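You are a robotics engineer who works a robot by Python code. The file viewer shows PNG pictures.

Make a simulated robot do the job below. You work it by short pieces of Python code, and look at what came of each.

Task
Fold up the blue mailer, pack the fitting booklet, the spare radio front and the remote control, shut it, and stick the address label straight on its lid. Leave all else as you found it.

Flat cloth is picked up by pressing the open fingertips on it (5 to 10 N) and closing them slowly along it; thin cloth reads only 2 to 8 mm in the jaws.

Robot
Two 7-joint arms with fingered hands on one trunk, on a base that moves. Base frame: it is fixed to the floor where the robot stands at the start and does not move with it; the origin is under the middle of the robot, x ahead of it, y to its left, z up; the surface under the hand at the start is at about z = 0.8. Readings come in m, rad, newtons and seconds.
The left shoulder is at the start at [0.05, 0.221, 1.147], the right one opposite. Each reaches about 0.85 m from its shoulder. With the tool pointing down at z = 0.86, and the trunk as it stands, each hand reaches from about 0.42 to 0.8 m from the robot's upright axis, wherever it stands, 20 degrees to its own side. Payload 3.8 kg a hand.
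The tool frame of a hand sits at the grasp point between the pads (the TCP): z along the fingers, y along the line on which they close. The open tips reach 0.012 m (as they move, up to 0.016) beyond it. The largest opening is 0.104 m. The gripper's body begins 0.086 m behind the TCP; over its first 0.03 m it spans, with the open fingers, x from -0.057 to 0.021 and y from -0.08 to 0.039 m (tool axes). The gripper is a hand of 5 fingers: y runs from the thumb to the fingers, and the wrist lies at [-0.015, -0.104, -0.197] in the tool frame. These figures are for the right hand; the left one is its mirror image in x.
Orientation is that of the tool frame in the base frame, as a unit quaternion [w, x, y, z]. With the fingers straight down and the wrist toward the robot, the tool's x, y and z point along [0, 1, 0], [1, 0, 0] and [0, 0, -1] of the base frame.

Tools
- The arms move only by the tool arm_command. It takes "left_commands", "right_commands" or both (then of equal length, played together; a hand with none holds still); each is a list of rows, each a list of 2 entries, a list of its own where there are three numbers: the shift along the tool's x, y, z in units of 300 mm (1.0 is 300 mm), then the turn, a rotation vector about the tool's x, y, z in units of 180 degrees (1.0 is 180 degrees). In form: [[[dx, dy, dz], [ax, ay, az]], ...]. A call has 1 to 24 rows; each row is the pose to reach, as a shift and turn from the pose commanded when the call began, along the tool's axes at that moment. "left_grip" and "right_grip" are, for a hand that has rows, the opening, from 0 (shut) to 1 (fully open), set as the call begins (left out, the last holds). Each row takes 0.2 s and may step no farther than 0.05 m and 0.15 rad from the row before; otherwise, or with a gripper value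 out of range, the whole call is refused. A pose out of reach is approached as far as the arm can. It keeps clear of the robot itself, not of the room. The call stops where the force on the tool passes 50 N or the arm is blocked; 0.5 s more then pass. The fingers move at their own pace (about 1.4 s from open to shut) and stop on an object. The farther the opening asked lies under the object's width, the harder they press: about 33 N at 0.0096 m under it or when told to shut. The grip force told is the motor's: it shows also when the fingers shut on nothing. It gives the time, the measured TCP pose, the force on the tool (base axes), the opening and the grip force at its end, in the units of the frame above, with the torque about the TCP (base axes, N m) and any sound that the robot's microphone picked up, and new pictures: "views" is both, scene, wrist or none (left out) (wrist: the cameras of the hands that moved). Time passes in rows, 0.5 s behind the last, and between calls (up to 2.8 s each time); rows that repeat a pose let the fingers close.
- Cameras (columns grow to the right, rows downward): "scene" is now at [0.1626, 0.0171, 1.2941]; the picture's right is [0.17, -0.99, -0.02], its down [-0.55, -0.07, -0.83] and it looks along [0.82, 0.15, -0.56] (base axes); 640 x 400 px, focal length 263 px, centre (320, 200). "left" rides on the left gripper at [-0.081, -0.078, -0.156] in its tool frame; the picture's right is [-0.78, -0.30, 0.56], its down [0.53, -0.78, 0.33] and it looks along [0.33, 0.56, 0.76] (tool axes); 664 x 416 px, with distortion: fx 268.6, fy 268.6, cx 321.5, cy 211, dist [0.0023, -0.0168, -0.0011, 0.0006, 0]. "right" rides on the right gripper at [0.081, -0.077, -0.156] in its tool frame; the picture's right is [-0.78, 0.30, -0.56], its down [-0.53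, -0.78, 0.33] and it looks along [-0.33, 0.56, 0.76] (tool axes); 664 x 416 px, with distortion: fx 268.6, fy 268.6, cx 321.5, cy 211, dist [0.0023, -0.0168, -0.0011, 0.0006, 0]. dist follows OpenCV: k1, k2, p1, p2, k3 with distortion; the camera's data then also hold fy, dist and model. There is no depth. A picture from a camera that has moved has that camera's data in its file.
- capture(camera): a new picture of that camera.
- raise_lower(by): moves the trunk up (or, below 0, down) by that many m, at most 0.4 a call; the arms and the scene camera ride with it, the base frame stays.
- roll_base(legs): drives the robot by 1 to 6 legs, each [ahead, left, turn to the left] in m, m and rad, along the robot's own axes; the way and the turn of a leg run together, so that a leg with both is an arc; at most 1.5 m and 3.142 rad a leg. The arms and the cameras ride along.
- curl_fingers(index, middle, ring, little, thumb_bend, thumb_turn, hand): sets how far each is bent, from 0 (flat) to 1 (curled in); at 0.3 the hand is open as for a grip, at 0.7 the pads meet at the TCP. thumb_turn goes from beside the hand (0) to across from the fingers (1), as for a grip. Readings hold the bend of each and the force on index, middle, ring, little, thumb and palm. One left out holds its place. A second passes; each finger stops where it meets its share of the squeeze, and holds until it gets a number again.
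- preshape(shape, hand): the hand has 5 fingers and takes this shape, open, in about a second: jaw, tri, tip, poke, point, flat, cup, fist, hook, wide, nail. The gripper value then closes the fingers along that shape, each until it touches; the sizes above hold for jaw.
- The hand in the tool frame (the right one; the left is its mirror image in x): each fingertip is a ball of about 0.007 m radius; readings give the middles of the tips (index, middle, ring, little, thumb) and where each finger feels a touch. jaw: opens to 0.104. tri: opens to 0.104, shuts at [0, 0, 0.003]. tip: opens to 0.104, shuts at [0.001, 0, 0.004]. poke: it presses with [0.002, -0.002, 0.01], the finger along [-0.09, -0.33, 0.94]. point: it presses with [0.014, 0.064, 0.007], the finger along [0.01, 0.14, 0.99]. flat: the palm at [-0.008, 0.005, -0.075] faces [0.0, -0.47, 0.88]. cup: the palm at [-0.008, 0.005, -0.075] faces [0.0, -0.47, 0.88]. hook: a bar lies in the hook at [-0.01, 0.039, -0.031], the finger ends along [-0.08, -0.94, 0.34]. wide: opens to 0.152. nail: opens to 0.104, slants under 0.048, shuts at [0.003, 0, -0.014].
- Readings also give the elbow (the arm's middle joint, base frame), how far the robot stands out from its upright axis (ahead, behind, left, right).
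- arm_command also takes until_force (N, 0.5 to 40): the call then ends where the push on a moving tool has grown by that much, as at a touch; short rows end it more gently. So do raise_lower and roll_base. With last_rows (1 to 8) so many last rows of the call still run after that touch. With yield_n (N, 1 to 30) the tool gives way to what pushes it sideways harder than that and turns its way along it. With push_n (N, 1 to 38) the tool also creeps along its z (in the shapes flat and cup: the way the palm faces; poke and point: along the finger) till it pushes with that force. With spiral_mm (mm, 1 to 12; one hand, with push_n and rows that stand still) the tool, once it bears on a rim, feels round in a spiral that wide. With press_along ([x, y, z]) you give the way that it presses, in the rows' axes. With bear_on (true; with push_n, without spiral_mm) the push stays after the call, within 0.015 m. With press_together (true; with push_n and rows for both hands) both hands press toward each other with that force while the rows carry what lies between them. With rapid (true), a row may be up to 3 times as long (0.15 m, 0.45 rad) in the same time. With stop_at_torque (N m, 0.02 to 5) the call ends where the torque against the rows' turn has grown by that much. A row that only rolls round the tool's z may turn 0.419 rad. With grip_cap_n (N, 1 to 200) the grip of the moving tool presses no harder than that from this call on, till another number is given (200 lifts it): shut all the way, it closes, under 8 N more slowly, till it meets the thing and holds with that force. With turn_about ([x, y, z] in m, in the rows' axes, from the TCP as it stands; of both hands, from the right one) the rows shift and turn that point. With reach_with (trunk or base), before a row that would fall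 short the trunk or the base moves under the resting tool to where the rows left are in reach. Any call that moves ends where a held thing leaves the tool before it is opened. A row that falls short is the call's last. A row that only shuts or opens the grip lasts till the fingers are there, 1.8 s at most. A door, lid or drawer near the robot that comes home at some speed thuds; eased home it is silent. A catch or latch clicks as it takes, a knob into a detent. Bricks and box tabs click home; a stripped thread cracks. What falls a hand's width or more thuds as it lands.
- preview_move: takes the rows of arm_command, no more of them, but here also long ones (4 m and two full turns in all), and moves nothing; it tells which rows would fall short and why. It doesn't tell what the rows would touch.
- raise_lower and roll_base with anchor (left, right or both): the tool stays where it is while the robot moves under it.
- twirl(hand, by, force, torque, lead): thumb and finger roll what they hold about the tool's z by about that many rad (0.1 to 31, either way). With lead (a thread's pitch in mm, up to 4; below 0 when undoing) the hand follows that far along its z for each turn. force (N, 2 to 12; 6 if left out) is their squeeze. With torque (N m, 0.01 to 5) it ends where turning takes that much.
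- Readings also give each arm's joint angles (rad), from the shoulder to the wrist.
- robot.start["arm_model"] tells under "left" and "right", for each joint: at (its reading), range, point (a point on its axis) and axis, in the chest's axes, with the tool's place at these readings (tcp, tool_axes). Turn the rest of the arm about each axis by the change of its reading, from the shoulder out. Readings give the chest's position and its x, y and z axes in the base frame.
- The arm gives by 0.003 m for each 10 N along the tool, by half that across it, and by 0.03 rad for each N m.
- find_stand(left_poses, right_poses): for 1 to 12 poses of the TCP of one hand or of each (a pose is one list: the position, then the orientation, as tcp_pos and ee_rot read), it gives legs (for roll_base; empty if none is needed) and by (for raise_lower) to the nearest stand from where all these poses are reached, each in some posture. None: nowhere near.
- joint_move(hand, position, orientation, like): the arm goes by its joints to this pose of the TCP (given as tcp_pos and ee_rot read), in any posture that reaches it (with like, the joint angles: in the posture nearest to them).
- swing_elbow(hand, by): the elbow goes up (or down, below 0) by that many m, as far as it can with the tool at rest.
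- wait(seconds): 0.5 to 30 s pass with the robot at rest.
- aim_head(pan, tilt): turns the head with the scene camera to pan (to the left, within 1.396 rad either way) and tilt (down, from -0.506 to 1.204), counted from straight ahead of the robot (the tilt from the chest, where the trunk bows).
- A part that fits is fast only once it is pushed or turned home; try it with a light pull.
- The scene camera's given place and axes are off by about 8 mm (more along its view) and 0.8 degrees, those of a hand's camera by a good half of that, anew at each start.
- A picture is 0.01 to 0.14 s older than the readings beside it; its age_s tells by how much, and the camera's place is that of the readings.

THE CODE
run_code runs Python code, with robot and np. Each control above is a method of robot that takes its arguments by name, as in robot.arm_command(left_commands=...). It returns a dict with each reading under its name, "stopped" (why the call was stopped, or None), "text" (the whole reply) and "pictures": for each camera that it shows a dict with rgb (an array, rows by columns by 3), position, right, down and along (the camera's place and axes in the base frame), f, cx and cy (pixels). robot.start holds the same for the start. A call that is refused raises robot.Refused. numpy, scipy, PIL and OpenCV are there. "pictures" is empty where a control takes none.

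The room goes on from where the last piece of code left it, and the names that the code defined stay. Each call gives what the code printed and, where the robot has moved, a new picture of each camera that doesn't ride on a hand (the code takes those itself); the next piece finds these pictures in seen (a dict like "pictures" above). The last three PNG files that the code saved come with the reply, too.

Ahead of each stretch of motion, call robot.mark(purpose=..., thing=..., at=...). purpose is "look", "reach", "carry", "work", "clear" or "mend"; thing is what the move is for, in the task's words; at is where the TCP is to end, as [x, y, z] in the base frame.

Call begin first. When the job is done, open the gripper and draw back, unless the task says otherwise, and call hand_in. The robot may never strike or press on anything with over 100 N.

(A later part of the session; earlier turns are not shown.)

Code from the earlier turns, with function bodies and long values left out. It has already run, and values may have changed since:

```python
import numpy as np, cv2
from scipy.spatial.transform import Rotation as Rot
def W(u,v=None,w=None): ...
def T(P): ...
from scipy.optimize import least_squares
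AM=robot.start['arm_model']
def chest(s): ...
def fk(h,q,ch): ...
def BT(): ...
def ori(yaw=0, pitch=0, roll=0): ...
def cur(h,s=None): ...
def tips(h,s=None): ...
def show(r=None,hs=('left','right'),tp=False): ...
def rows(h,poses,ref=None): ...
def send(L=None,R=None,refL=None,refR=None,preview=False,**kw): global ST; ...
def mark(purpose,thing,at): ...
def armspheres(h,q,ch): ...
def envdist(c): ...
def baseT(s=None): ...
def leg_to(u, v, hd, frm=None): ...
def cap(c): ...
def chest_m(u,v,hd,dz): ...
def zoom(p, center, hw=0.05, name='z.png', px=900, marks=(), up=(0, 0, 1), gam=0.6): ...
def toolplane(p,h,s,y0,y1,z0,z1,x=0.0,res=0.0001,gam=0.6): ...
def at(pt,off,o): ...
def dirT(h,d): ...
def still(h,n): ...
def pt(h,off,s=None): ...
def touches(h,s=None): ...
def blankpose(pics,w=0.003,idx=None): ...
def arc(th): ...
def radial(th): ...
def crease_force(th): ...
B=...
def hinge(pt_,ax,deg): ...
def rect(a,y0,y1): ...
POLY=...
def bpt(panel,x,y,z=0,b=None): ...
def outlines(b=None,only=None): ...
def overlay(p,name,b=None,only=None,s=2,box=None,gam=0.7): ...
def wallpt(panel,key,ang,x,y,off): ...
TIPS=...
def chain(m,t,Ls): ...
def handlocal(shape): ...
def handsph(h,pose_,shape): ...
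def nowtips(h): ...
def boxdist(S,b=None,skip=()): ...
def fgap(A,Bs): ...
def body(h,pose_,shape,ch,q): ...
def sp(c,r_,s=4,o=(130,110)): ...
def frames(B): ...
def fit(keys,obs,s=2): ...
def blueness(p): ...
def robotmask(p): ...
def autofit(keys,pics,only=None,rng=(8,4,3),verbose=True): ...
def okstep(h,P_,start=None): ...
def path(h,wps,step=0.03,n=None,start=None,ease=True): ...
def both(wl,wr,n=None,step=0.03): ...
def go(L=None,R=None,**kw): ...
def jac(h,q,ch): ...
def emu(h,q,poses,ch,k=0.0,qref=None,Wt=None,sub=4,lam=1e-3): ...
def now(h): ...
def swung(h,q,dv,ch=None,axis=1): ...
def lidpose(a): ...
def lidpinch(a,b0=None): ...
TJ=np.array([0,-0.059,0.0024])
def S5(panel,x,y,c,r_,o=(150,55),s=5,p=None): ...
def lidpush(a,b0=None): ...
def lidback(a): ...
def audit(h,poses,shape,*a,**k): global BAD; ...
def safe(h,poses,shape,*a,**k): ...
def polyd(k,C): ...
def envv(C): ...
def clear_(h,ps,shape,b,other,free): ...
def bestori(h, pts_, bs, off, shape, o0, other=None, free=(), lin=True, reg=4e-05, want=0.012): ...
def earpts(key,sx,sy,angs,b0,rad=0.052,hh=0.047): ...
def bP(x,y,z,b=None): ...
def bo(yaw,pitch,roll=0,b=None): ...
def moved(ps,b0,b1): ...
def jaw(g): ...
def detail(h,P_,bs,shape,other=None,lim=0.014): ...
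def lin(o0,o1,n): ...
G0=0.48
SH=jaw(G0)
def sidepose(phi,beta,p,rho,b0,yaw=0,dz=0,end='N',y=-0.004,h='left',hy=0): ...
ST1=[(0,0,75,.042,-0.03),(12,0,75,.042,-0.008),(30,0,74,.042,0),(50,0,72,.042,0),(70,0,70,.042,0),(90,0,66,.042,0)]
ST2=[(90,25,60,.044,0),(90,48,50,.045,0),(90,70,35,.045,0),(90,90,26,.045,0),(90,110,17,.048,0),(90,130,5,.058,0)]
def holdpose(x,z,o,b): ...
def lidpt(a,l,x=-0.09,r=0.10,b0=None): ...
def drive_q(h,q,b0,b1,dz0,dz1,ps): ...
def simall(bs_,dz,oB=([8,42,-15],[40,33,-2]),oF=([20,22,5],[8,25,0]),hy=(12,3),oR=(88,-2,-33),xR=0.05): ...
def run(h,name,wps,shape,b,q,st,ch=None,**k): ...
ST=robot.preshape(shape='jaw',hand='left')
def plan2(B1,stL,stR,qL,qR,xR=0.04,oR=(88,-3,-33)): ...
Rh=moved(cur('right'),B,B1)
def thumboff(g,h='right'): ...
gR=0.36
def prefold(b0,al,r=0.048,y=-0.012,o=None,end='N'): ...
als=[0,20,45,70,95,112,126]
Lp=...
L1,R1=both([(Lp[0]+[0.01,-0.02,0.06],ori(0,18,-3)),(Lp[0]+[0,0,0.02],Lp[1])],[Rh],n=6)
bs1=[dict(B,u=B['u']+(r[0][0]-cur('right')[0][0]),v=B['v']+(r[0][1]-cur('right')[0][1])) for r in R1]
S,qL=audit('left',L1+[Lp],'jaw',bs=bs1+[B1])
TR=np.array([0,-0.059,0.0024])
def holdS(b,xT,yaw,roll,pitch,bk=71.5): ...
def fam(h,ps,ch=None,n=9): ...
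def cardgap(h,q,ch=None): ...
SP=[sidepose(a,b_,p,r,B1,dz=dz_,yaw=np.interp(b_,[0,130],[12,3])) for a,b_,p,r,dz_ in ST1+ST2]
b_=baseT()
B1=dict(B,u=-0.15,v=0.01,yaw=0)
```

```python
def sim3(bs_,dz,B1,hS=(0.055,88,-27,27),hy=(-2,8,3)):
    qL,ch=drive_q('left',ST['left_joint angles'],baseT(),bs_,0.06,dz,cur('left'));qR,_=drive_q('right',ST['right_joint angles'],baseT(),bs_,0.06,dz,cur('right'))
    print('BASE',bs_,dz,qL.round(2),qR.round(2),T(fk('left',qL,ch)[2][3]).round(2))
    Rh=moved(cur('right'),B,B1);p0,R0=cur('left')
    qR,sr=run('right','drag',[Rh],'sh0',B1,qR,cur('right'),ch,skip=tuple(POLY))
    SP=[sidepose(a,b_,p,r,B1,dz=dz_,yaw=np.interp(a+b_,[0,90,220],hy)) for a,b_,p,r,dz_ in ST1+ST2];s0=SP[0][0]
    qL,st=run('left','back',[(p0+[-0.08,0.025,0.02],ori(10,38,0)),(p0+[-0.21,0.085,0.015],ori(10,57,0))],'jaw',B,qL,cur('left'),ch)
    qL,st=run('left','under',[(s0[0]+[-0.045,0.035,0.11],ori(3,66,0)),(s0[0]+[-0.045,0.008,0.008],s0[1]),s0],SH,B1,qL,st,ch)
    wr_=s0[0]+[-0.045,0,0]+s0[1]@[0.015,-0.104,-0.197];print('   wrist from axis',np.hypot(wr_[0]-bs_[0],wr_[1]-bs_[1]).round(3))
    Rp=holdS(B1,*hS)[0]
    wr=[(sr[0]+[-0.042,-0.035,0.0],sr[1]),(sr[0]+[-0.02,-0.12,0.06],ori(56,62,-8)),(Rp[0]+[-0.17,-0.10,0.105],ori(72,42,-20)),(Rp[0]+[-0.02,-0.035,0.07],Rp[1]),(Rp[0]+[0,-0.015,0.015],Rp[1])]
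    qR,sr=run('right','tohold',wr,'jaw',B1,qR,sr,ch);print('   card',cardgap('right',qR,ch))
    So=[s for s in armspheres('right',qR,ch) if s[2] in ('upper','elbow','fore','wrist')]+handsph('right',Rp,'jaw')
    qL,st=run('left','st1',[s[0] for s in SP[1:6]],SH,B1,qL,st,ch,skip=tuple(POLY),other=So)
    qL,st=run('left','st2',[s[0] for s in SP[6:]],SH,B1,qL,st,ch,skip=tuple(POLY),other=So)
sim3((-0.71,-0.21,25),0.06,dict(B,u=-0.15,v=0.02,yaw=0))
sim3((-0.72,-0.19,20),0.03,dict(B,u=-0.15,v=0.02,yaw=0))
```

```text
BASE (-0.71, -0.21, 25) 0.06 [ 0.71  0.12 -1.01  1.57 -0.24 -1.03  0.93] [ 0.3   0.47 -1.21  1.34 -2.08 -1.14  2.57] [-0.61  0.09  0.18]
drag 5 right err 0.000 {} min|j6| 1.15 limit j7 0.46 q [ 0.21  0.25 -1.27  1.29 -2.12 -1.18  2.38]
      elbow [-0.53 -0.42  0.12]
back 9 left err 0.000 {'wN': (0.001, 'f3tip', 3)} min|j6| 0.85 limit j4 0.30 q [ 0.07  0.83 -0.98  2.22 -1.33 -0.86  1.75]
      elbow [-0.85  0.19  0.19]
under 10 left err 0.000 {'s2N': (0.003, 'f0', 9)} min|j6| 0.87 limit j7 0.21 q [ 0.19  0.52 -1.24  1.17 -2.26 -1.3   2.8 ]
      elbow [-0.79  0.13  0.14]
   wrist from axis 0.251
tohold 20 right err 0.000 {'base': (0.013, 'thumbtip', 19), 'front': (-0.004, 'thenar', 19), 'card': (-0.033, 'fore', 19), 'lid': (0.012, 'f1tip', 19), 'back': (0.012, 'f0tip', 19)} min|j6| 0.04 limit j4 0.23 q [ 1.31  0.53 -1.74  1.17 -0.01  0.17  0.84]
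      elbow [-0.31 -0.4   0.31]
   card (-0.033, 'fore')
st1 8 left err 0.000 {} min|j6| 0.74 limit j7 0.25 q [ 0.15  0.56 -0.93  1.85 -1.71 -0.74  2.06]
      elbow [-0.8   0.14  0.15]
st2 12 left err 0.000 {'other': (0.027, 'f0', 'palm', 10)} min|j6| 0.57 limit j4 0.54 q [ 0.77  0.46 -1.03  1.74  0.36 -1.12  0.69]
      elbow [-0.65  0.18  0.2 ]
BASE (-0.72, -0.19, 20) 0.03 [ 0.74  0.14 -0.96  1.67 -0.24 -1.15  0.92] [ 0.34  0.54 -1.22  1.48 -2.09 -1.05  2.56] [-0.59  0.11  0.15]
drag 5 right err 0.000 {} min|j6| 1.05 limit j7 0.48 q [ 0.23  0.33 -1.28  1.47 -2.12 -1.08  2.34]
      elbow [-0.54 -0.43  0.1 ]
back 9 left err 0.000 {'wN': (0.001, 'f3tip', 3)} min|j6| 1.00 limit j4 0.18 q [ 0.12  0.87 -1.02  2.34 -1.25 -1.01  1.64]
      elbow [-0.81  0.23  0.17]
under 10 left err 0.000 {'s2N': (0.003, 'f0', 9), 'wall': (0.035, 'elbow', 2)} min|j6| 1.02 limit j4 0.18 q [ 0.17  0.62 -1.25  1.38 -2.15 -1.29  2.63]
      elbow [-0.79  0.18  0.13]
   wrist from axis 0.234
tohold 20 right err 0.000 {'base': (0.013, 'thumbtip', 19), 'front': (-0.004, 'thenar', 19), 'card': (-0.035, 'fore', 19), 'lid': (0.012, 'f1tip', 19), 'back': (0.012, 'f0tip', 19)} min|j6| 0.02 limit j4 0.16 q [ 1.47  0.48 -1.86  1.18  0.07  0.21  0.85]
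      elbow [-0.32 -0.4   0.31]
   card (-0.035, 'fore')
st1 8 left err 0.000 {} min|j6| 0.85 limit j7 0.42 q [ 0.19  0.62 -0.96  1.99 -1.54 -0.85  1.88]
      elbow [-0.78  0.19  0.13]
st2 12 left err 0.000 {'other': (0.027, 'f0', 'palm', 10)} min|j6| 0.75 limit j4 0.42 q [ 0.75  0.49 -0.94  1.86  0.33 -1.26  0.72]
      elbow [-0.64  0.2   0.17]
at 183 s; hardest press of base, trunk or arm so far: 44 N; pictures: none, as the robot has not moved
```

```python
sim3((-0.79,-0.20,22),0.06,dict(B,u=-0.215,v=0.025,yaw=0),hS=(0.05,90,-29,27))
sim3((-0.80,-0.19,18),0.04,dict(B,u=-0.21,v=0.03,yaw=-6),hS=(0.05,90,-29,27))
```

```text
BASE (-0.79, -0.2, 22) 0.06 [ 0.87 -0.03 -0.97  1.2  -0.23 -0.89  0.95] [ 0.46  0.43 -1.23  1.14 -2.1  -1.09  2.77] [-0.63  0.07  0.21]
drag 7 right err 0.000 {} min|j6| 1.09 limit j7 0.27 q [ 0.25  0.25 -1.28  1.27 -2.13 -1.15  2.42]
      elbow [-0.61 -0.41  0.12]
back 9 left err 0.000 {'wN': (0.001, 'f3tip', 3)} min|j6| 0.81 limit j2 0.43 q [ 0.21  0.65 -0.94  2.04 -1.21 -0.81  1.65]
      elbow [-0.86  0.18  0.17]
under 12 left err 0.000 {'s2N': (0.003, 'f0', 11)} min|j6| 0.82 limit j7 0.23 q [ 0.18  0.51 -1.21  1.16 -2.24 -1.31  2.77]
      elbow [-0.86  0.14  0.14]
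   wrist from axis 0.25
tohold 19 right err 0.000 {'base': (0.013, 'thumbtip', 18), 'front': (-0.004, 'thenar', 18), 'card': (0.016, 'wrist', 15), 'lid': (0.012, 'f1tip', 18), 'back': (0.012, 'f0tip', 18)} min|j6| 0.02 limit j4 0.27 q [ 1.29  0.44 -1.7   1.05 -0.16  0.27  0.9 ]
      elbow [-0.4  -0.39  0.3 ]
   card (0.029, 'fore')
st1 8 left err 0.000 {} min|j6| 0.76 limit j7 0.28 q [ 0.15  0.55 -0.91  1.84 -1.68 -0.76  2.03]
      elbow [-0.86  0.15  0.15]
st2 12 left err 0.000 {'other': (0.018, 'f2', 'mcp', 11)} min|j6| 0.60 limit j4 0.55 q [ 0.74  0.46 -0.98  1.73  0.34 -1.13  0.69]
      elbow [-0.72  0.18  0.2 ]
BASE (-0.8, -0.19, 18) 0.04 [ 0.89  0.02 -0.93  1.28 -0.22 -0.97  0.93] [ 0.51  0.44 -1.24  1.2  -2.12 -1.02  2.78] [-0.62  0.08  0.19]
drag 7 right err 0.000 {} min|j6| 1.02 limit j7 0.28 q [ 0.28  0.13 -1.26  1.23 -2.11 -1.12  2.33]
      elbow [-0.64 -0.38  0.1 ]
back 9 left err 0.000 {'wN': (0.001, 'f3tip', 3)} min|j6| 0.90 limit j4 0.39 q [ 0.23  0.69 -0.93  2.13 -1.14 -0.9   1.58]
      elbow [-0.84  0.2   0.15]
under 12 left err 0.000 {'s2N': (0.003, 'f0', 11), 'wall': (0.027, 'elbow', 4)} min|j6| 0.90 limit j7 0.15 q [ 0.19  0.65 -1.17  1.27 -2.25 -1.27  2.85]
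      elbow [-0.85  0.19  0.14]
   wrist from axis 0.297
tohold 20 right err 0.000 {'base': (0.013, 'thumbtip', 19), 'front': (-0.004, 'thenar', 19), 'card': (0.027, 'wrist', 16), 'lid': (0.012, 'f1tip', 19), 'back': (0.012, 'f0tip', 19)} min|j6| 0.01 limit j4 0.29 q [ 1.38  0.37 -1.77  1.05 -0.1   0.18  0.95]
      elbow [-0.42 -0.38  0.3 ]
   card (0.042, 'fore')
st1 8 left err 0.000 {} min|j6| 0.72 limit j7 0.20 q [ 0.18  0.7  -0.87  1.92 -1.62 -0.72  2.1 ]
      elbow [-0.85  0.21  0.15]
st2 12 left err 0.000 {'wall': (0.047, 'elbow', 7), 'other': (0.018, 'f2', 'mcp', 11)} min|j6| 0.58 limit j4 0.49 q [ 0.92  0.64 -1.11  1.78  0.53 -1.05  0.72]
      elbow [-0.7   0.24  0.23]
at 183 s; hardest press of base, trunk or arm so far: 44 N; pictures: none, as the robot has not moved
```

```python
mark('reach','blue mailer side wall',cur('left')[0])
ST=robot.roll_base(legs=[leg_to(-0.795,-0.2,20)],anchor='both');show();print(baseT(),ST['right_joint angles'],ST['left_joint angles'])
ps=cap('scene');pl=cap('left');autofit(['u','v','yaw','back','lid','front','eFN'],[ps,pl]);overlay(ps,'s.png')
```

```text
t 186.2 stopped: None []
  left [-0.1532 -0.0656  0.1042] [ 9.8 27.   0.1] F [ 0.8 -0.6  0. ] gap 0.1016 ff [0.1, 0.0, 0.1, 0.0, 0.0, 0.0] elb [-0.63  0.07  0.21] []
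  right [-0.2964 -0.0445  0.0023] [46.  76.4  0.3] F [-0.8 -0.5  5. ] gap 0.0002 ff [20.8, 8.1, 6.3, 0.1, 30.1, 0.0] elb [-0.55 -0.44  0.16] [('right_touch', [[0.0075, 0.0027, 0.0045], [-0.0108, 0.0031, 0.004], [-0.0289, 0.0026, 0.0029], None, [0.0008, 0.0005, 0.0018]])]
[-0.79684076 -0.19976663 19.89191455] [0.492, 0.393, -1.265, 1.089, -2.101, -1.087, 2.796] [0.848, -0.003, -0.942, 1.206, -0.23, -0.892, 0.951]
{'u': -0.0569, 'v': -0.043, 'yaw': 1.1, 'back': 81.0, 'lid': 9.7, 'front': 85.7, 'eFN': 88.8} n [187, 181] med 0.52
at 186 s; hardest press of base, trunk or arm so far: 44 N; pictures: scene, s.png
```

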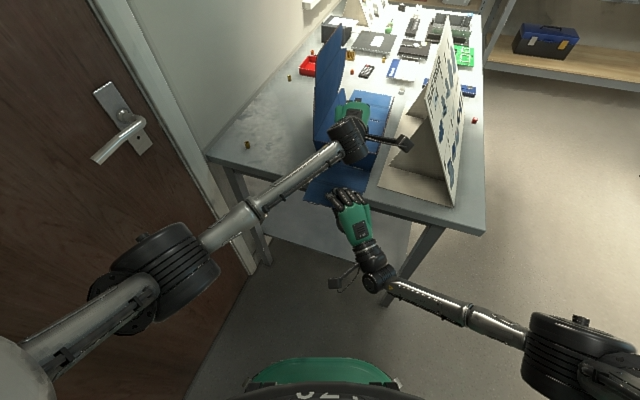

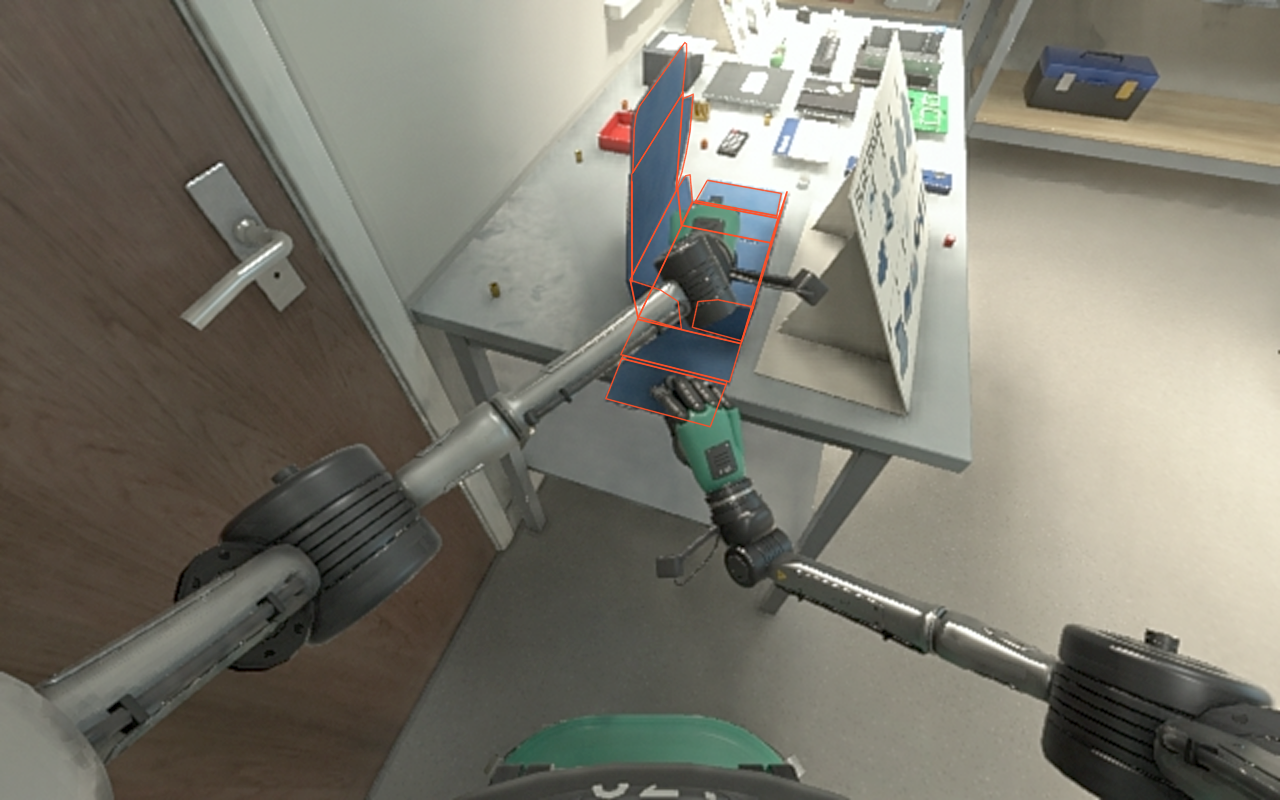

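```python
B.update(back=78.5,lid=12.5,eFN=85)
B1=dict(B,u=-0.212,v=0.025,yaw=-3)
Rh=moved(cur('right'),B,B1);p0,R0=cur('left');n=10
R1=path('right',[Rh],n=n);fr=[(r[0][0]-cur('right')[0][0])/(Rh[0][0]-cur('right')[0][0]) for r in R1]
bs1=[dict(B,**{k:B[k]+(B1[k]-B[k])*f for k in ('u','v','yaw')}) for f in fr]
rel=path('left',[(p0+[-0.05,-0.006,0.022],ori(10,36,0)),(p0+[-0.125,0.005,0.035],ori(10,48,0)),(p0+[-0.19,0.04,0.035],ori(10,56,0))],n=n)
L1=[moved(r,B,b) for r,b in zip(rel,bs1)];print(okstep('left',L1,None))
safe('left',L1,jaw(0.75),bs=bs1,other={i:handsph('right',r,'sh0') for i,r in enumerate(R1)});safe('right',R1,'sh0',skip=tuple(POLY))
mark('carry','blue mailer',Rh[0]);go(L=L1,R=R1,left_grip=G0);show()
ps=cap('scene');pl=cap('left');B.update(u=B1['u'],v=B1['v'],yaw=B1['yaw'])
autofit(['u','v','yaw','back','lid','tuck','front','eFN','eBN','wN'],[ps,pl]);overlay(ps,'s.png');overlay(pl,'l.png')
```

```text
True
left err 0.000 {'wall': (0.031, 'elbow', 9), 'other': (0.037, 'thumb', 'mcp', 6)} min|j6| 0.87 limit j4 0.10 q [-0.18  1.21 -0.81  2.41 -1.39 -0.96  1.98]
right err 0.000 {} min|j6| 1.09 limit j7 0.24 q [ 0.27  0.15 -1.29  1.16 -2.11 -1.17  2.4 ]
t 188.9 stopped: None []
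  left [-0.4963  0.0621  0.1381] [ 5.6 55.9 -0.1] F [0.9 0.4 0.5] gap 0.0496 ff [0.0, 0.1, 0.1, 0.0, 0.0, 0.1] elb [-0.94  0.26  0.29] []
  right [-0.4492  0.0402  0.0005] [41.6 76.5  0.2] F [ 0.4 -0.1 -0.5] gap 0.0002 ff [20.4, 7.1, 3.2, 0.0, 30.4, 0.1] elb [-0.62 -0.39  0.13] [('right_touch', [[0.007, 0.0029, 0.004], [-0.0114, 0.0018, 0.003], [-0.0278, 0.0004, 0.0022], None, [-0.0004, -0.0008, 0.0018]])]
{'u': -0.2138, 'v': 0.0156, 'yaw': -5.2, 'back': 75.1, 'lid': 15.7, 'tuck': 1.6, 'front': 85.8, 'eFN': 75.5, 'eBN': 75.1, 'wN': 17.6} n [261, 240] med 0.59
at 189 s; hardest press of base, trunk or arm so far: 44 N; pictures: scene, s.png, l.png
```

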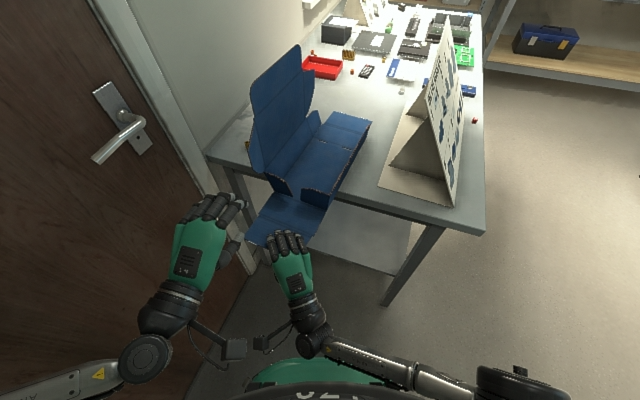

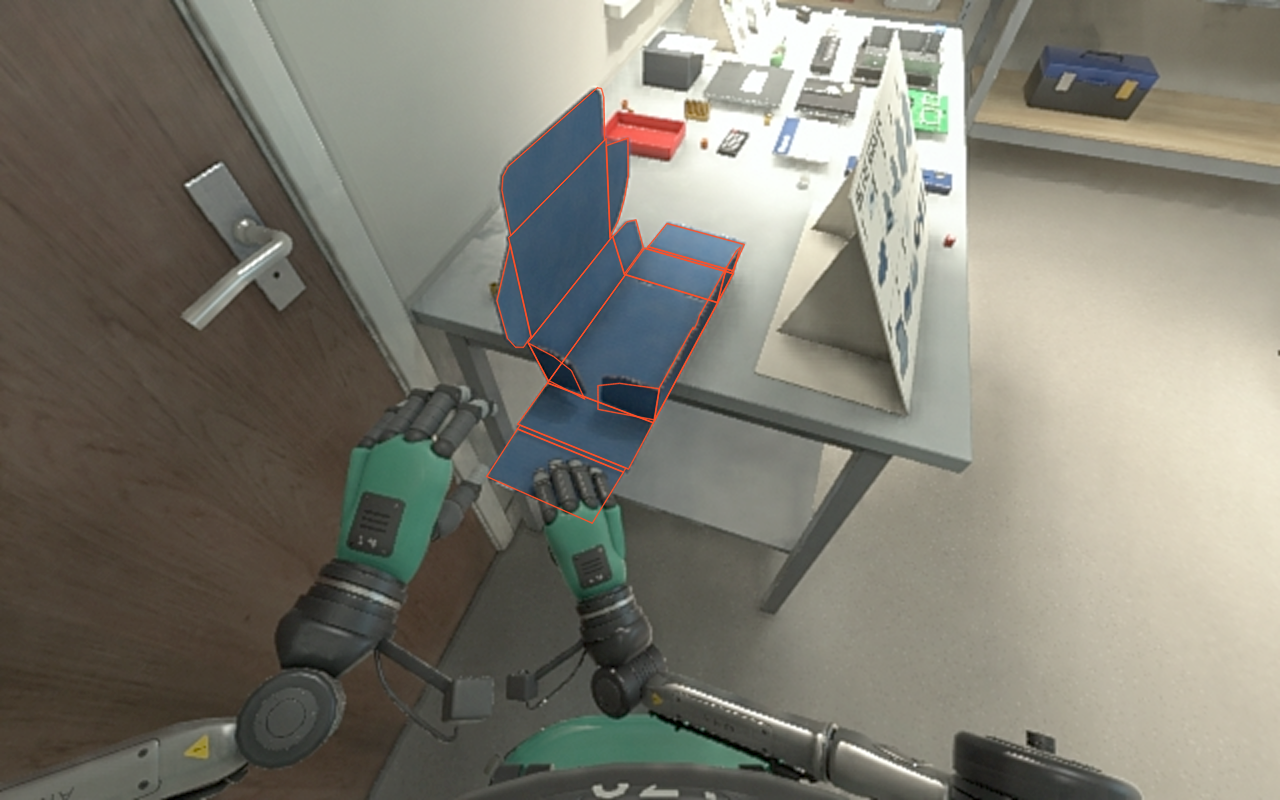

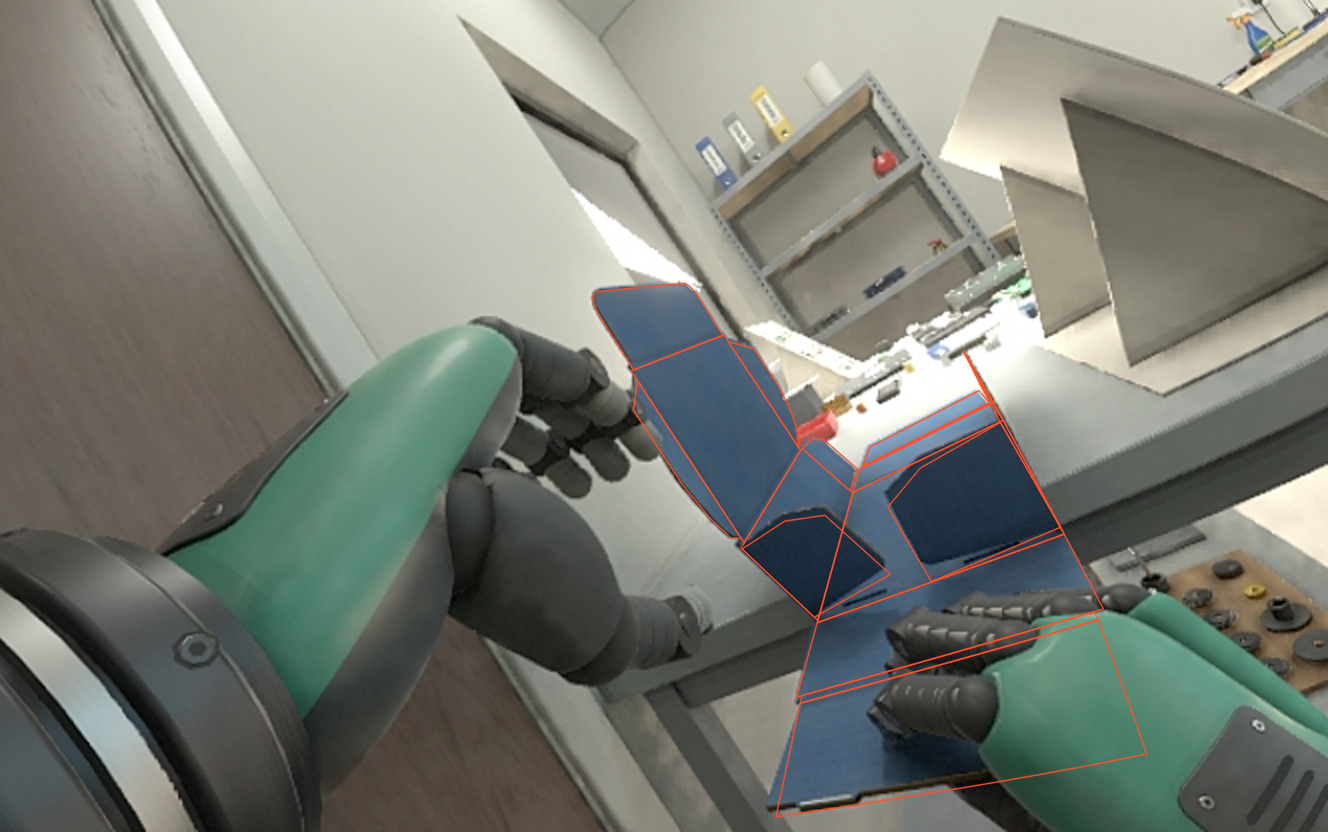

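```python
fit(['eFN','eBN'],[(pl,'eFN',-0.185,-0.078,925,563),(pl,'eFN',-0.185,-0.127,887,490),(pl,'eBN',-0.185,0.078,885,562),(pl,'eBN',-0.185,0.127,830,508),(ps,'eFN',-0.185,-0.127,602,378)])
autofit(['u','v','yaw','back','lid','front','eFN','eBN','sN'],[ps,pl],rng=(3,3))
hS=(0.05,90,-29,27);hy=(-2,8,3)
def mkSP(b): return [sidepose(a,b_,p,r,b,dz=dz_,yaw=np.interp(a+b_,[0,90,220],hy)) for a,b_,p,r,dz_ in ST1+ST2]
SP=mkSP(B);s0=SP[0][0];sr=cur('right');sl=cur('left')
Rp=holdS(B,*hS)[0];Rpre=(Rp[0]+[0,-0.012,0.028],Rp[1])
wr=[(sr[0]+[-0.012,-0.012,0.0],sr[1]),(sr[0]+[-0.046,-0.05,0.0],sr[1]),(sr[0]+[-0.02,-0.135,0.055],ori(52,64,-8)),(Rp[0]+[-0.175,-0.125,0.09],ori(68,44,-20)),(Rp[0]+[-0.035,-0.04,0.075],Rp[1]),Rpre]
R2=path('right',wr,step=0.036);R2=[sr]+R2;print(len(R2))
wl=[(sl[0]+[-0.012,0.012,-0.06],ori(-2,62,0)),(s0[0]+[-0.05,0.025,0.03],ori(-7,72,0)),(s0[0]+[-0.035,0.004,0.0],s0[1]),s0]
L2=[sl]*5+path('left',wl,n=len(R2)-5)
S,qR2=audit('right',R2,'jaw');print(T(fk('right',qR2,chest(ST))[2][3]))
S2,qL2=audit('left',L2,SH,other={i:handsph('right',r,'jaw') for i,r in enumerate(R2)})
print([T(fk('left',q,chest(ST))[2][3]).round(2)[1] for q in emu('left',ST['left_joint angles'],L2,chest(ST))])
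send(L=L2,R=R2,preview=True);
```

```text
{'eFN': 92.3684, 'eBN': 82.719} [ 0.7  0.8 -0.8  2.1  3.9  1.2 -0.6 -0.6  0.9 -3. ]
{'u': -0.2142, 'v': 0.0156, 'yaw': -5.1, 'back': 75.2, 'lid': 15.6, 'front': 85.8, 'eFN': 92.4, 'eBN': 74.4, 'sN': 1.3} n [251, 240] med 0.52
17
right err 0.000 {'front': (0.002, 'thenar', 16), 'card': (0.024, 'wrist', 14), 'lid': (0.012, 'f1tip', 16)} min|j6| 0.04 limit j4 0.33 q [ 1.29  0.42 -1.68  1.07 -0.31  0.18  1.07]
[-0.41597984 -0.3963995   0.30891394]
left err 0.000 {'wall': (0.03, 'elbow', 5), 'other': (0.047, 'thumbtip', 'f0', 0), 's2N': (0.006, 'f0', 16)} min|j6| 0.94 limit j7 0.09 q [ 0.14  0.54 -1.11  1.13 -2.36 -1.28  2.91]
[np.float64(0.26), np.float64(0.26), np.float64(0.26), np.float64(0.26), np.float64(0.26), np.float64(0.26), np.float64(0.26), np.float64(0.26), np.float64(0.25), np.float64(0.24), np.float64(0.23), np.float64(0.21), np.float64(0.2), np.float64(0.18), np.float64(0.16), np.float64(0.15), np.float64(0.15)]
right hand would fall short: row 2, 3, 4, 5, 6, 7 (row 2: the arm would meet the robot's body; short by 0.005 m and 0.0 rad; another posture of the arm reaches the last pose; with reach_with the robot looks for a place from which the rows are in reach)
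left fingertips at the last pose, as now bent (base frame): [[0.322, 0.252, 0.762], [0.332, 0.265, 0.762], [0.339, 0.28, 0.763], [0.339, 0.299, 0.769], [0.311, 0.267, 0.7]]
right fingertips at the last pose, as now bent (base frame): [[0.56, 0.125, 0.861], [0.571, 0.115, 0.87], [0.582, 0.106, 0.878], [0.584, 0.096, 0.897], [0.56, 0.112, 0.859]]
at 189 s; hardest press of base, trunk or arm so far: 44 N; pictures: scene
```

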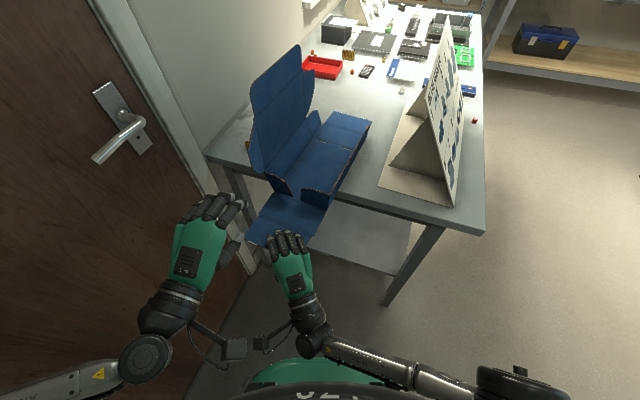

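```python
B['eBN']=82
wr=[((-0.425,0.028,0.001),ori(52,76,0)),((-0.405,-0.02,0.001),ori(60,75,0)),((-0.395,-0.085,0.006),ori(66,72,-3)),((-0.385,-0.125,0.07),ori(70,58,-12)),(Rp[0]+[-0.15,-0.115,0.10],ori(76,40,-23)),(Rp[0]+[-0.035,-0.04,0.078],Rp[1]),Rpre]
R2=[sr]+path('right',wr,step=0.034);print(len(R2))
wl=[(sl[0]+[-0.012,0.012,-0.06],ori(0,62,0)),(s0[0]+[-0.05,0.025,0.03],ori(-4,71,0)),(s0[0]+[-0.035,0.004,0.0],s0[1]),s0]
hy=(2,9,3);ST1[0]=(0,0,73,.042,-0.03);SP=mkSP(B);s0=SP[0][0];wl[-1]=s0;wl[-2]=(s0[0]+[-0.035,0.004,0.0],s0[1])
L2=[sl]*4+path('left',wl,n=len(R2)-4)
S,qR2=audit('right',R2,'jaw');print(T(fk('right',qR2,chest(ST))[2][3]))
S2,qL2=audit('left',L2,SH,other={i:handsph('right',r,'jaw') for i,r in enumerate(R2)})
detail('right',R2[:4],[B]*4,[jaw(0.15),jaw(0.3),jaw(0.45),jaw(0.6)])
r=robot.preview_move(left_commands=rows('left',L2),right_commands=rows('right',R2));print(r['text'])
```

```text
19
right err 0.065 {'front': (0.002, 'thenar', 18), 's2N': (0.008, 'palm', 2), 'card': (0.02, 'wrist', 16), 'lid': (0.012, 'f1tip', 18)} min|j6| 0.01 limit j7 0.11 q [ 1.2   0.42 -1.53  1.07 -0.72  0.21  1.36]
[-0.42273955 -0.39941856  0.29226499]
left err 0.000 {'wall': (0.031, 'elbow', 0), 'other': (0.047, 'thumbtip', 'f0', 0), 's2N': (0.004, 'f0', 18)} min|j6| 0.95 limit j4 0.11 q [ 0.11  0.55 -1.1   1.2  -2.29 -1.24  2.81]
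0 {'s2N': (0.002, 'f0tip')}
1 {'s1N': (0.013, 'f2tip'), 's2N': (0.009, 'palm')}
2 {'s2N': (0.008, 'palm')}
3 {}
every row is in reach
left fingertips at the last pose, as now bent (base frame): [[0.322, 0.251, 0.762], [0.332, 0.265, 0.762], [0.337, 0.281, 0.764], [0.337, 0.299, 0.769], [0.309, 0.267, 0.701]]
right fingertips at the last pose, as now bent (base frame): [[0.56, 0.125, 0.861], [0.571, 0.115, 0.87], [0.582, 0.106, 0.878], [0.584, 0.096, 0.897], [0.56, 0.112, 0.859]]
at 189 s; hardest press of base, trunk or arm so far: 44 N; pictures: scene
```

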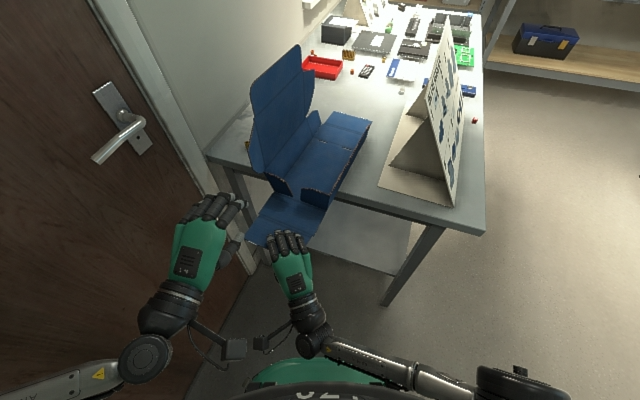

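```python
Rpre=(Rp[0]+[0,-0.008,0.028],Rp[1])
wr=[((-0.43,0.028,0.001),ori(52,76,0)),((-0.412,-0.02,0.001),ori(61,75,0)),((-0.398,-0.085,0.006),ori(66,72,-3)),((-0.39,-0.125,0.07),ori(70,58,-12)),(Rp[0]+[-0.155,-0.10,0.105],ori(76,40,-23)),(Rp[0]+[-0.065,-0.025,0.08],ori(83,29,-28)),(Rp[0]+[-0.02,-0.01,0.05],Rp[1]),Rpre]
R2=[sr]+path('right',wr,step=0.034);L2=[sl]*4+path('left',wl,n=len(R2)-4)
S,qR2=safe('right',R2,'jaw');S2,qL2=safe('left',L2,SH,other={i:handsph('right',r,'jaw') for i,r in enumerate(R2)})
mark('reach','blue mailer side wall',Rpre[0]);go(L=L2,R=R2,right_grip=1.0);show();print(ST['right_joint angles'],ST['left_joint angles'])
ps=cap('scene');pl=cap('left');pr=cap('right')
autofit(['u','v','yaw','back','lid','front'],[ps,pl,pr]);overlay(ps,'s.png');overlay(pl,'l.png');overlay(pr,'r.png')
```

```text
right err 0.000 {'front': (0.006, 'thenar', 18), 'back': (0.013, 'f0tip', 18), 's2N': (0.01, 'palm', 1), 'card': (0.038, 'fore', 18), 'lid': (0.008, 'f1tip', 18)} min|j6| 0.01 limit j7 0.12 q [ 1.23  0.41 -1.58  1.06 -0.59  0.2   1.28]
left err 0.000 {'wall': (0.031, 'elbow', 0), 'other': (0.047, 'thumbtip', 'f0', 0), 's2N': (0.004, 'f0', 18)} min|j6| 0.95 limit j4 0.11 q [ 0.11  0.55 -1.1   1.2  -2.29 -1.24  2.81]
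t 198.4 stopped: None []
  left [-0.4599  0.0329 -0.066 ] [-2.9 73.   0.2] F [-0.4 -0.3  0.6] gap 0.0496 ff [0.1, 0.1, 0.0, 0.0, 0.0, 0.1] elb [-0.86  0.15  0.15] []
  right [-0.1737  0.0357  0.0633] [ 85.1  26.9 -28.7] F [0.1 0.5 0.1] gap 0.0955 ff [0.0, 0.0, 0.0, 0.0, 0.0, 0.1] elb [-0.41 -0.39  0.3 ] []
[1.255, 0.4, -1.616, 1.051, -0.506, 0.202, 1.227] [0.117, 0.557, -1.11, 1.208, -2.271, -1.239, 2.803]
{'u': -0.2144, 'v': 0.0176, 'yaw': -5.0, 'back': 77.4, 'lid': 13.5, 'front': 85.0} n [164, 68, 57] med 0.73
at 201 s; hardest press of base, trunk or arm so far: 44 N; pictures: scene, s.png, l.png, r.png
```

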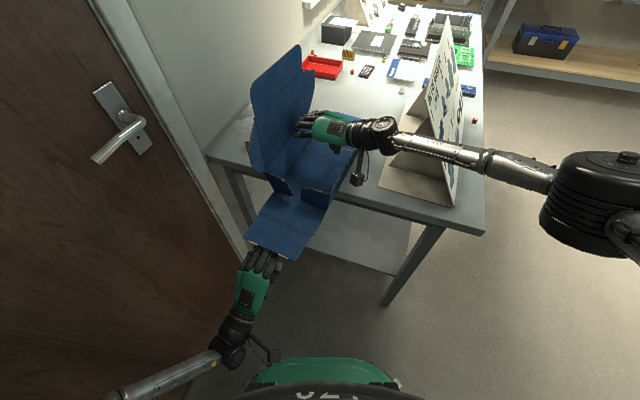

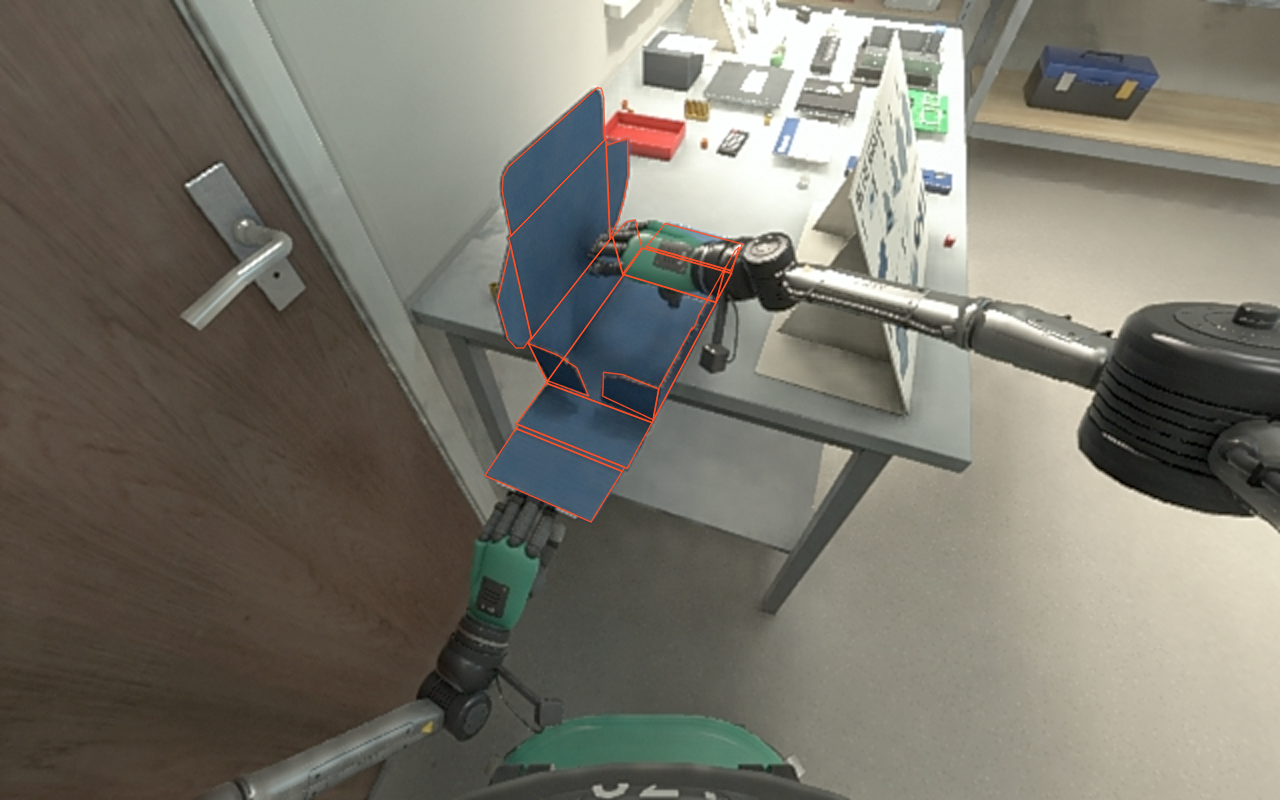

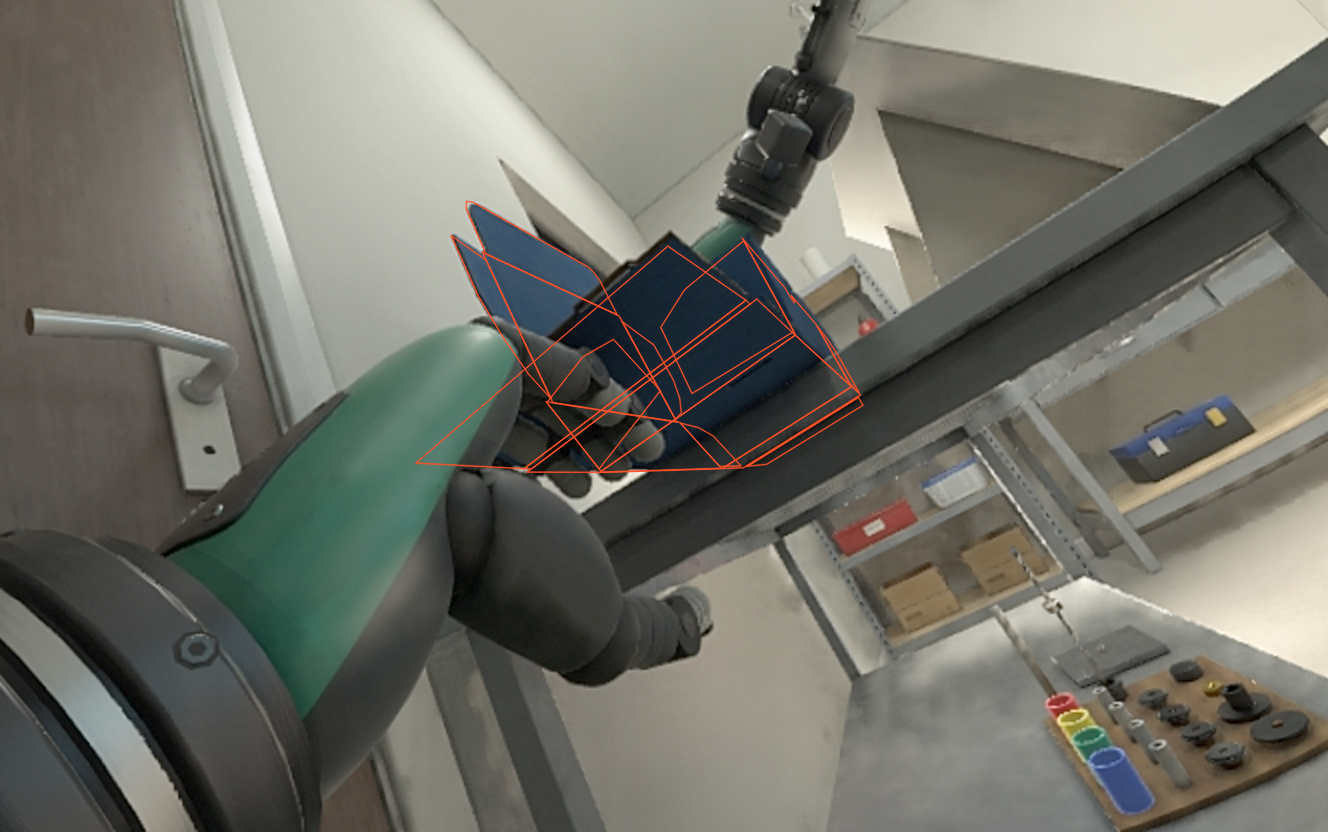

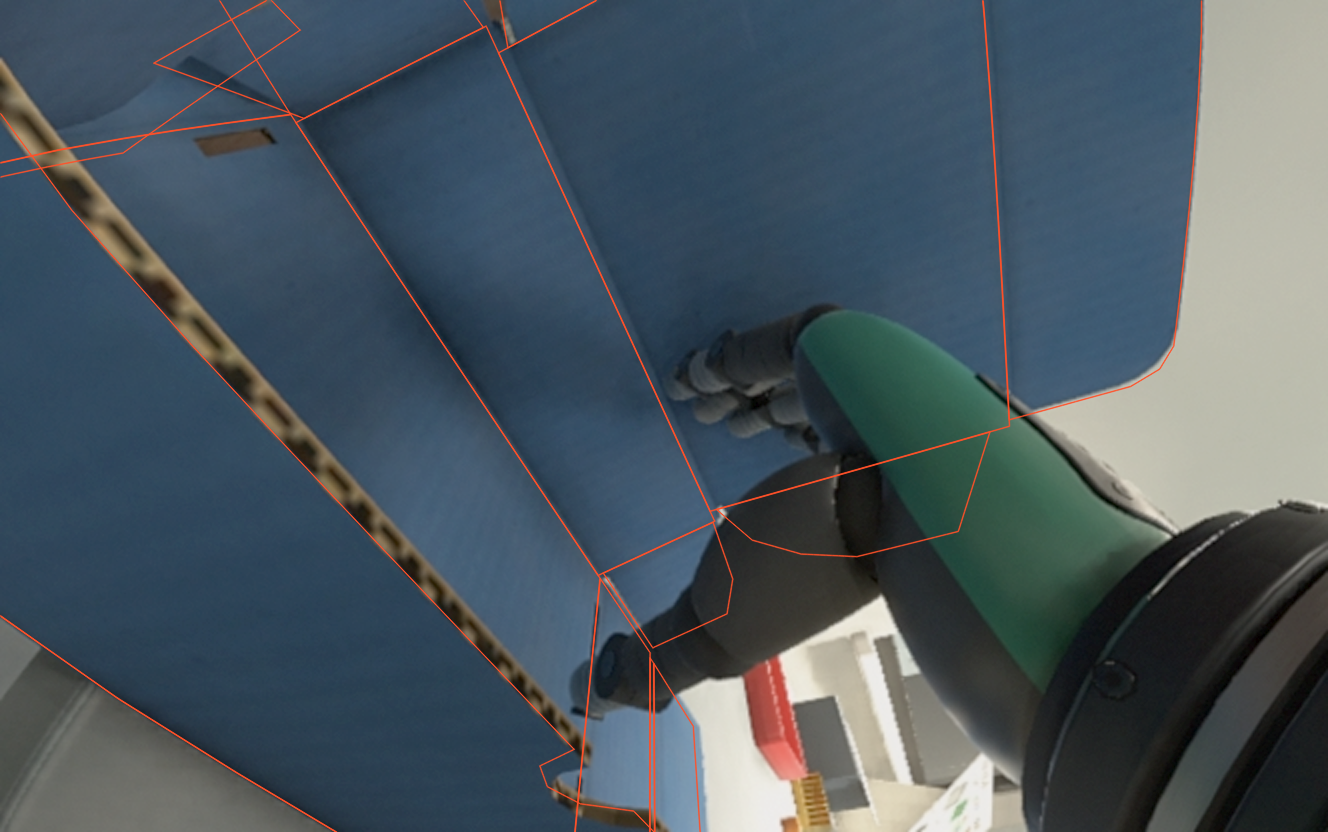

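```python
B.update(back=76.5,lid=14.3)
SP=mkSP(B)
for hS in ((0.058,97,-27,17),(0.06,98,-25,16),(0.062,95,-24,18)):
    ps_,y,tp=holdS(B,*hS,bk=70);So=handsph('right',ps_,'jaw')
    print(hS,'thumb y %.3f'%y,'tips z',tp[:,2].round(3),'L',min(fgap(handsph('left',p,SH),So) for p,b in SP),'inner',min(boxdist(So,b).get('s2N',(1,)) for p,b in SP),{k:v for k,v in boxdist(So,B).items() if v[0]<0.015})
    pre=at(bP(hS[0],y,0.0085),TR,bo(hS[1],hS[3]+5.5,hS[2]));print('   pre',{k:v for k,v in boxdist(handsph('right',pre,'jaw'),B).items() if v[0]<0.015})
    audit('right',path('right',[pre,ps_]),'jaw',skip=tuple(POLY))
```

```text
(0.058, 97, -27, 17) thumb y -0.031 tips z [0.038 0.044 0.056 0.078] L (0.025, 'f2', 'mcp') inner (0.019, 'cam') {'base': (-0.001, 'thumbtip'), 'front': (0.008, 'thenar'), 'back': (-0.005, 'f1tip'), 'lid': (0.004, 'f2tip')}
   pre {'base': (-0.002, 'thumbtip'), 'front': (0.003, 'thenar'), 'back': (0.002, 'f1tip'), 'lid': (0.005, 'f2tip')}
right err 0.000 {'card': (0.035, 'fore', 0), 'table': (0.001, 'thumbtip', 1)} min|j6| 0.32 limit j2 0.65 q [ 1.32  0.25 -1.77  0.82 -0.55  0.32  1.34]
(0.06, 98, -25, 16) thumb y -0.031 tips z [0.036 0.043 0.054 0.076] L (0.029, 'f2', 'mcp') inner (0.02, 'cam') {'base': (-0.001, 'thumbtip'), 'front': (0.008, 'thenar'), 'back': (-0.005, 'f1tip'), 'lid': (0.005, 'f2tip')}
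   pre {'base': (-0.001, 'thumbtip'), 'front': (0.003, 'thenar'), 'back': (0.002, 'f1tip'), 'lid': (0.005, 'f2tip')}
right err 0.000 {'card': (0.031, 'fore', 1), 'table': (0.001, 'thumbtip', 2)} min|j6| 0.29 limit j2 0.62 q [ 1.32  0.22 -1.77  0.75 -0.55  0.39  1.37]
(0.062, 95, -24, 18) thumb y -0.030 tips z [0.04  0.046 0.057 0.079] L (0.035, 'f2', 'mcp') inner (0.017, 'cam') {'base': (-0.001, 'thumbtip'), 'front': (0.009, 'thenar'), 'back': (-0.005, 'f1tip'), 'lid': (0.004, 'f2tip')}
   pre {'base': (-0.002, 'thumbtip'), 'front': (0.003, 'thenar'), 'back': (0.002, 'f1tip'), 'lid': (0.004, 'f2tip')}
right err 0.000 {'card': (0.032, 'fore', 0), 'table': (0.001, 'thumbtip', 1)} min|j6| 0.36 limit j2 0.63 q [ 1.31  0.22 -1.74  0.74 -0.53  0.37  1.37]
at 201 s; hardest press of base, trunk or arm so far: 44 N; pictures: none, as the robot has not moved
```

```python
hS=(0.06,96,-25,17);ps_,y,tp=holdS(B,*hS,bk=70)
oP=bo(96,22.5,-25);pre=at(bP(0.06,y,0.0085),TR,oP)
mark('work','blue mailer base (hold)',ps_[0])
go(R=path('right',[(pre[0]+[0,0,0.006],oP)],n=3))
p0,R0=cur('right');go(R=[(p0+[0,0,-0.004*i],R0) for i in (1,2,3,4)],until_force=12);show(hs=('right',),tp=True)
th=tips('right')[4];off=np.array(ST['right_fingertips'][4]);print(th,off)
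```

```text
t 205.6 stopped: stopped in row 4 (right hand): the force on the tool changed by as much as was asked; the commanded pose now lies on the row's line, as far along as the tool got []
  right [-0.1701  0.0358  0.0338] [ 91.   21.9 -25.2] F [-0.2 -0.   3. ] gap 0.0966 ff [0.0, 0.1, 0.0, 0.0, 3.2, 0.0] elb [-0.42 -0.36  0.3 ] [('right_touch', [None, None, None, None, [0.0035, -0.0684, 0.0075]])]
   tips [[-0.1851, 0.0907, 0.0486], [-0.169, 0.0916, 0.0553], [-0.1556, 0.0919, 0.0662], [-0.1479, 0.0816, 0.0852], [-0.1593, -0.0192, 0.0125]] bend [0.31, 0.3, 0.3, 0.32, 0.34, 0.98]
[-0.1593385  -0.01923471  0.01247397] [ 0.0003 -0.06    0.0011]
at 206 s; hardest press of base, trunk or arm so far: 44 N; pictures: scene
```

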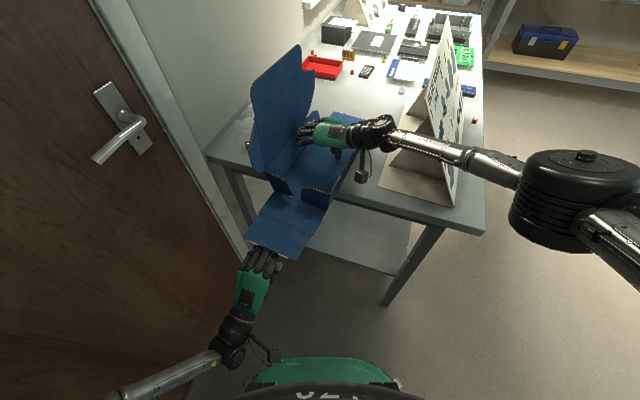

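```python
tc=np.array([0.0035,-0.0684,0.0075]);c0=pt('right',tc)
tg=at(c0+[0,0,-0.0055],tc,bo(96,16.5,-25))
p0,R0=cur('right')
go(R=[(p0+[0,0,-0.004],R0)]+path('right',[tg],n=2,start=(p0+[0,0,-0.004],R0)));show(hs=('right',),tp=True)
ps=cap('scene');pl=cap('left');pr=cap('right');B['back']=71
autofit(['u','v','yaw','back','lid','front'],[ps,pl,pr]);overlay(ps,'s.png',box=(220,30,400,290),s=4);overlay(pr,'r.png')
def inbox(p,b=None): return (np.array(p)-bP(0,0,0,b))@frames(b or B)['base'][:3,:3]
print('wing',[inbox(bpt('wN',*xy)).round(3).tolist() for xy in POLY['wN']])
```

```text
t 209.6 stopped: None []
  right [-0.167   0.0363  0.0265] [ 91.3  16.  -25.1] F [-3.5 -2.6 15.1] gap 0.0915 ff [1.0, 0.0, 0.0, 0.1, 14.1, 0.0] elb [-0.42 -0.34  0.31] [('right_touch', [[0.0105, 0.0646, 0.0079], None, None, None, [0.0028, -0.0628, 0.0078]])]
   tips [[-0.1798, 0.0929, 0.0361], [-0.1636, 0.0938, 0.0427], [-0.1502, 0.0945, 0.0535], [-0.1429, 0.0858, 0.0734], [-0.1574, -0.018, 0.0116]] bend [0.31, 0.3, 0.3, 0.32, 0.38, 0.98]
{'u': -0.2166, 'v': 0.0184, 'yaw': -4.9, 'back': 73.4, 'lid': 10.1, 'front': 84.5} n [189, 55, 44] med 0.61
wing [[-0.107, 0.095, 0.069], [-0.134, 0.088, 0.081], [-0.153, 0.084, 0.104], [-0.165, 0.084, 0.132], [-0.165, 0.09, 0.184], [-0.107, 0.11, 0.201]]
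at 212 s; hardest press of base, trunk or arm so far: 44 N; pictures: scene, s.png, r.png
```

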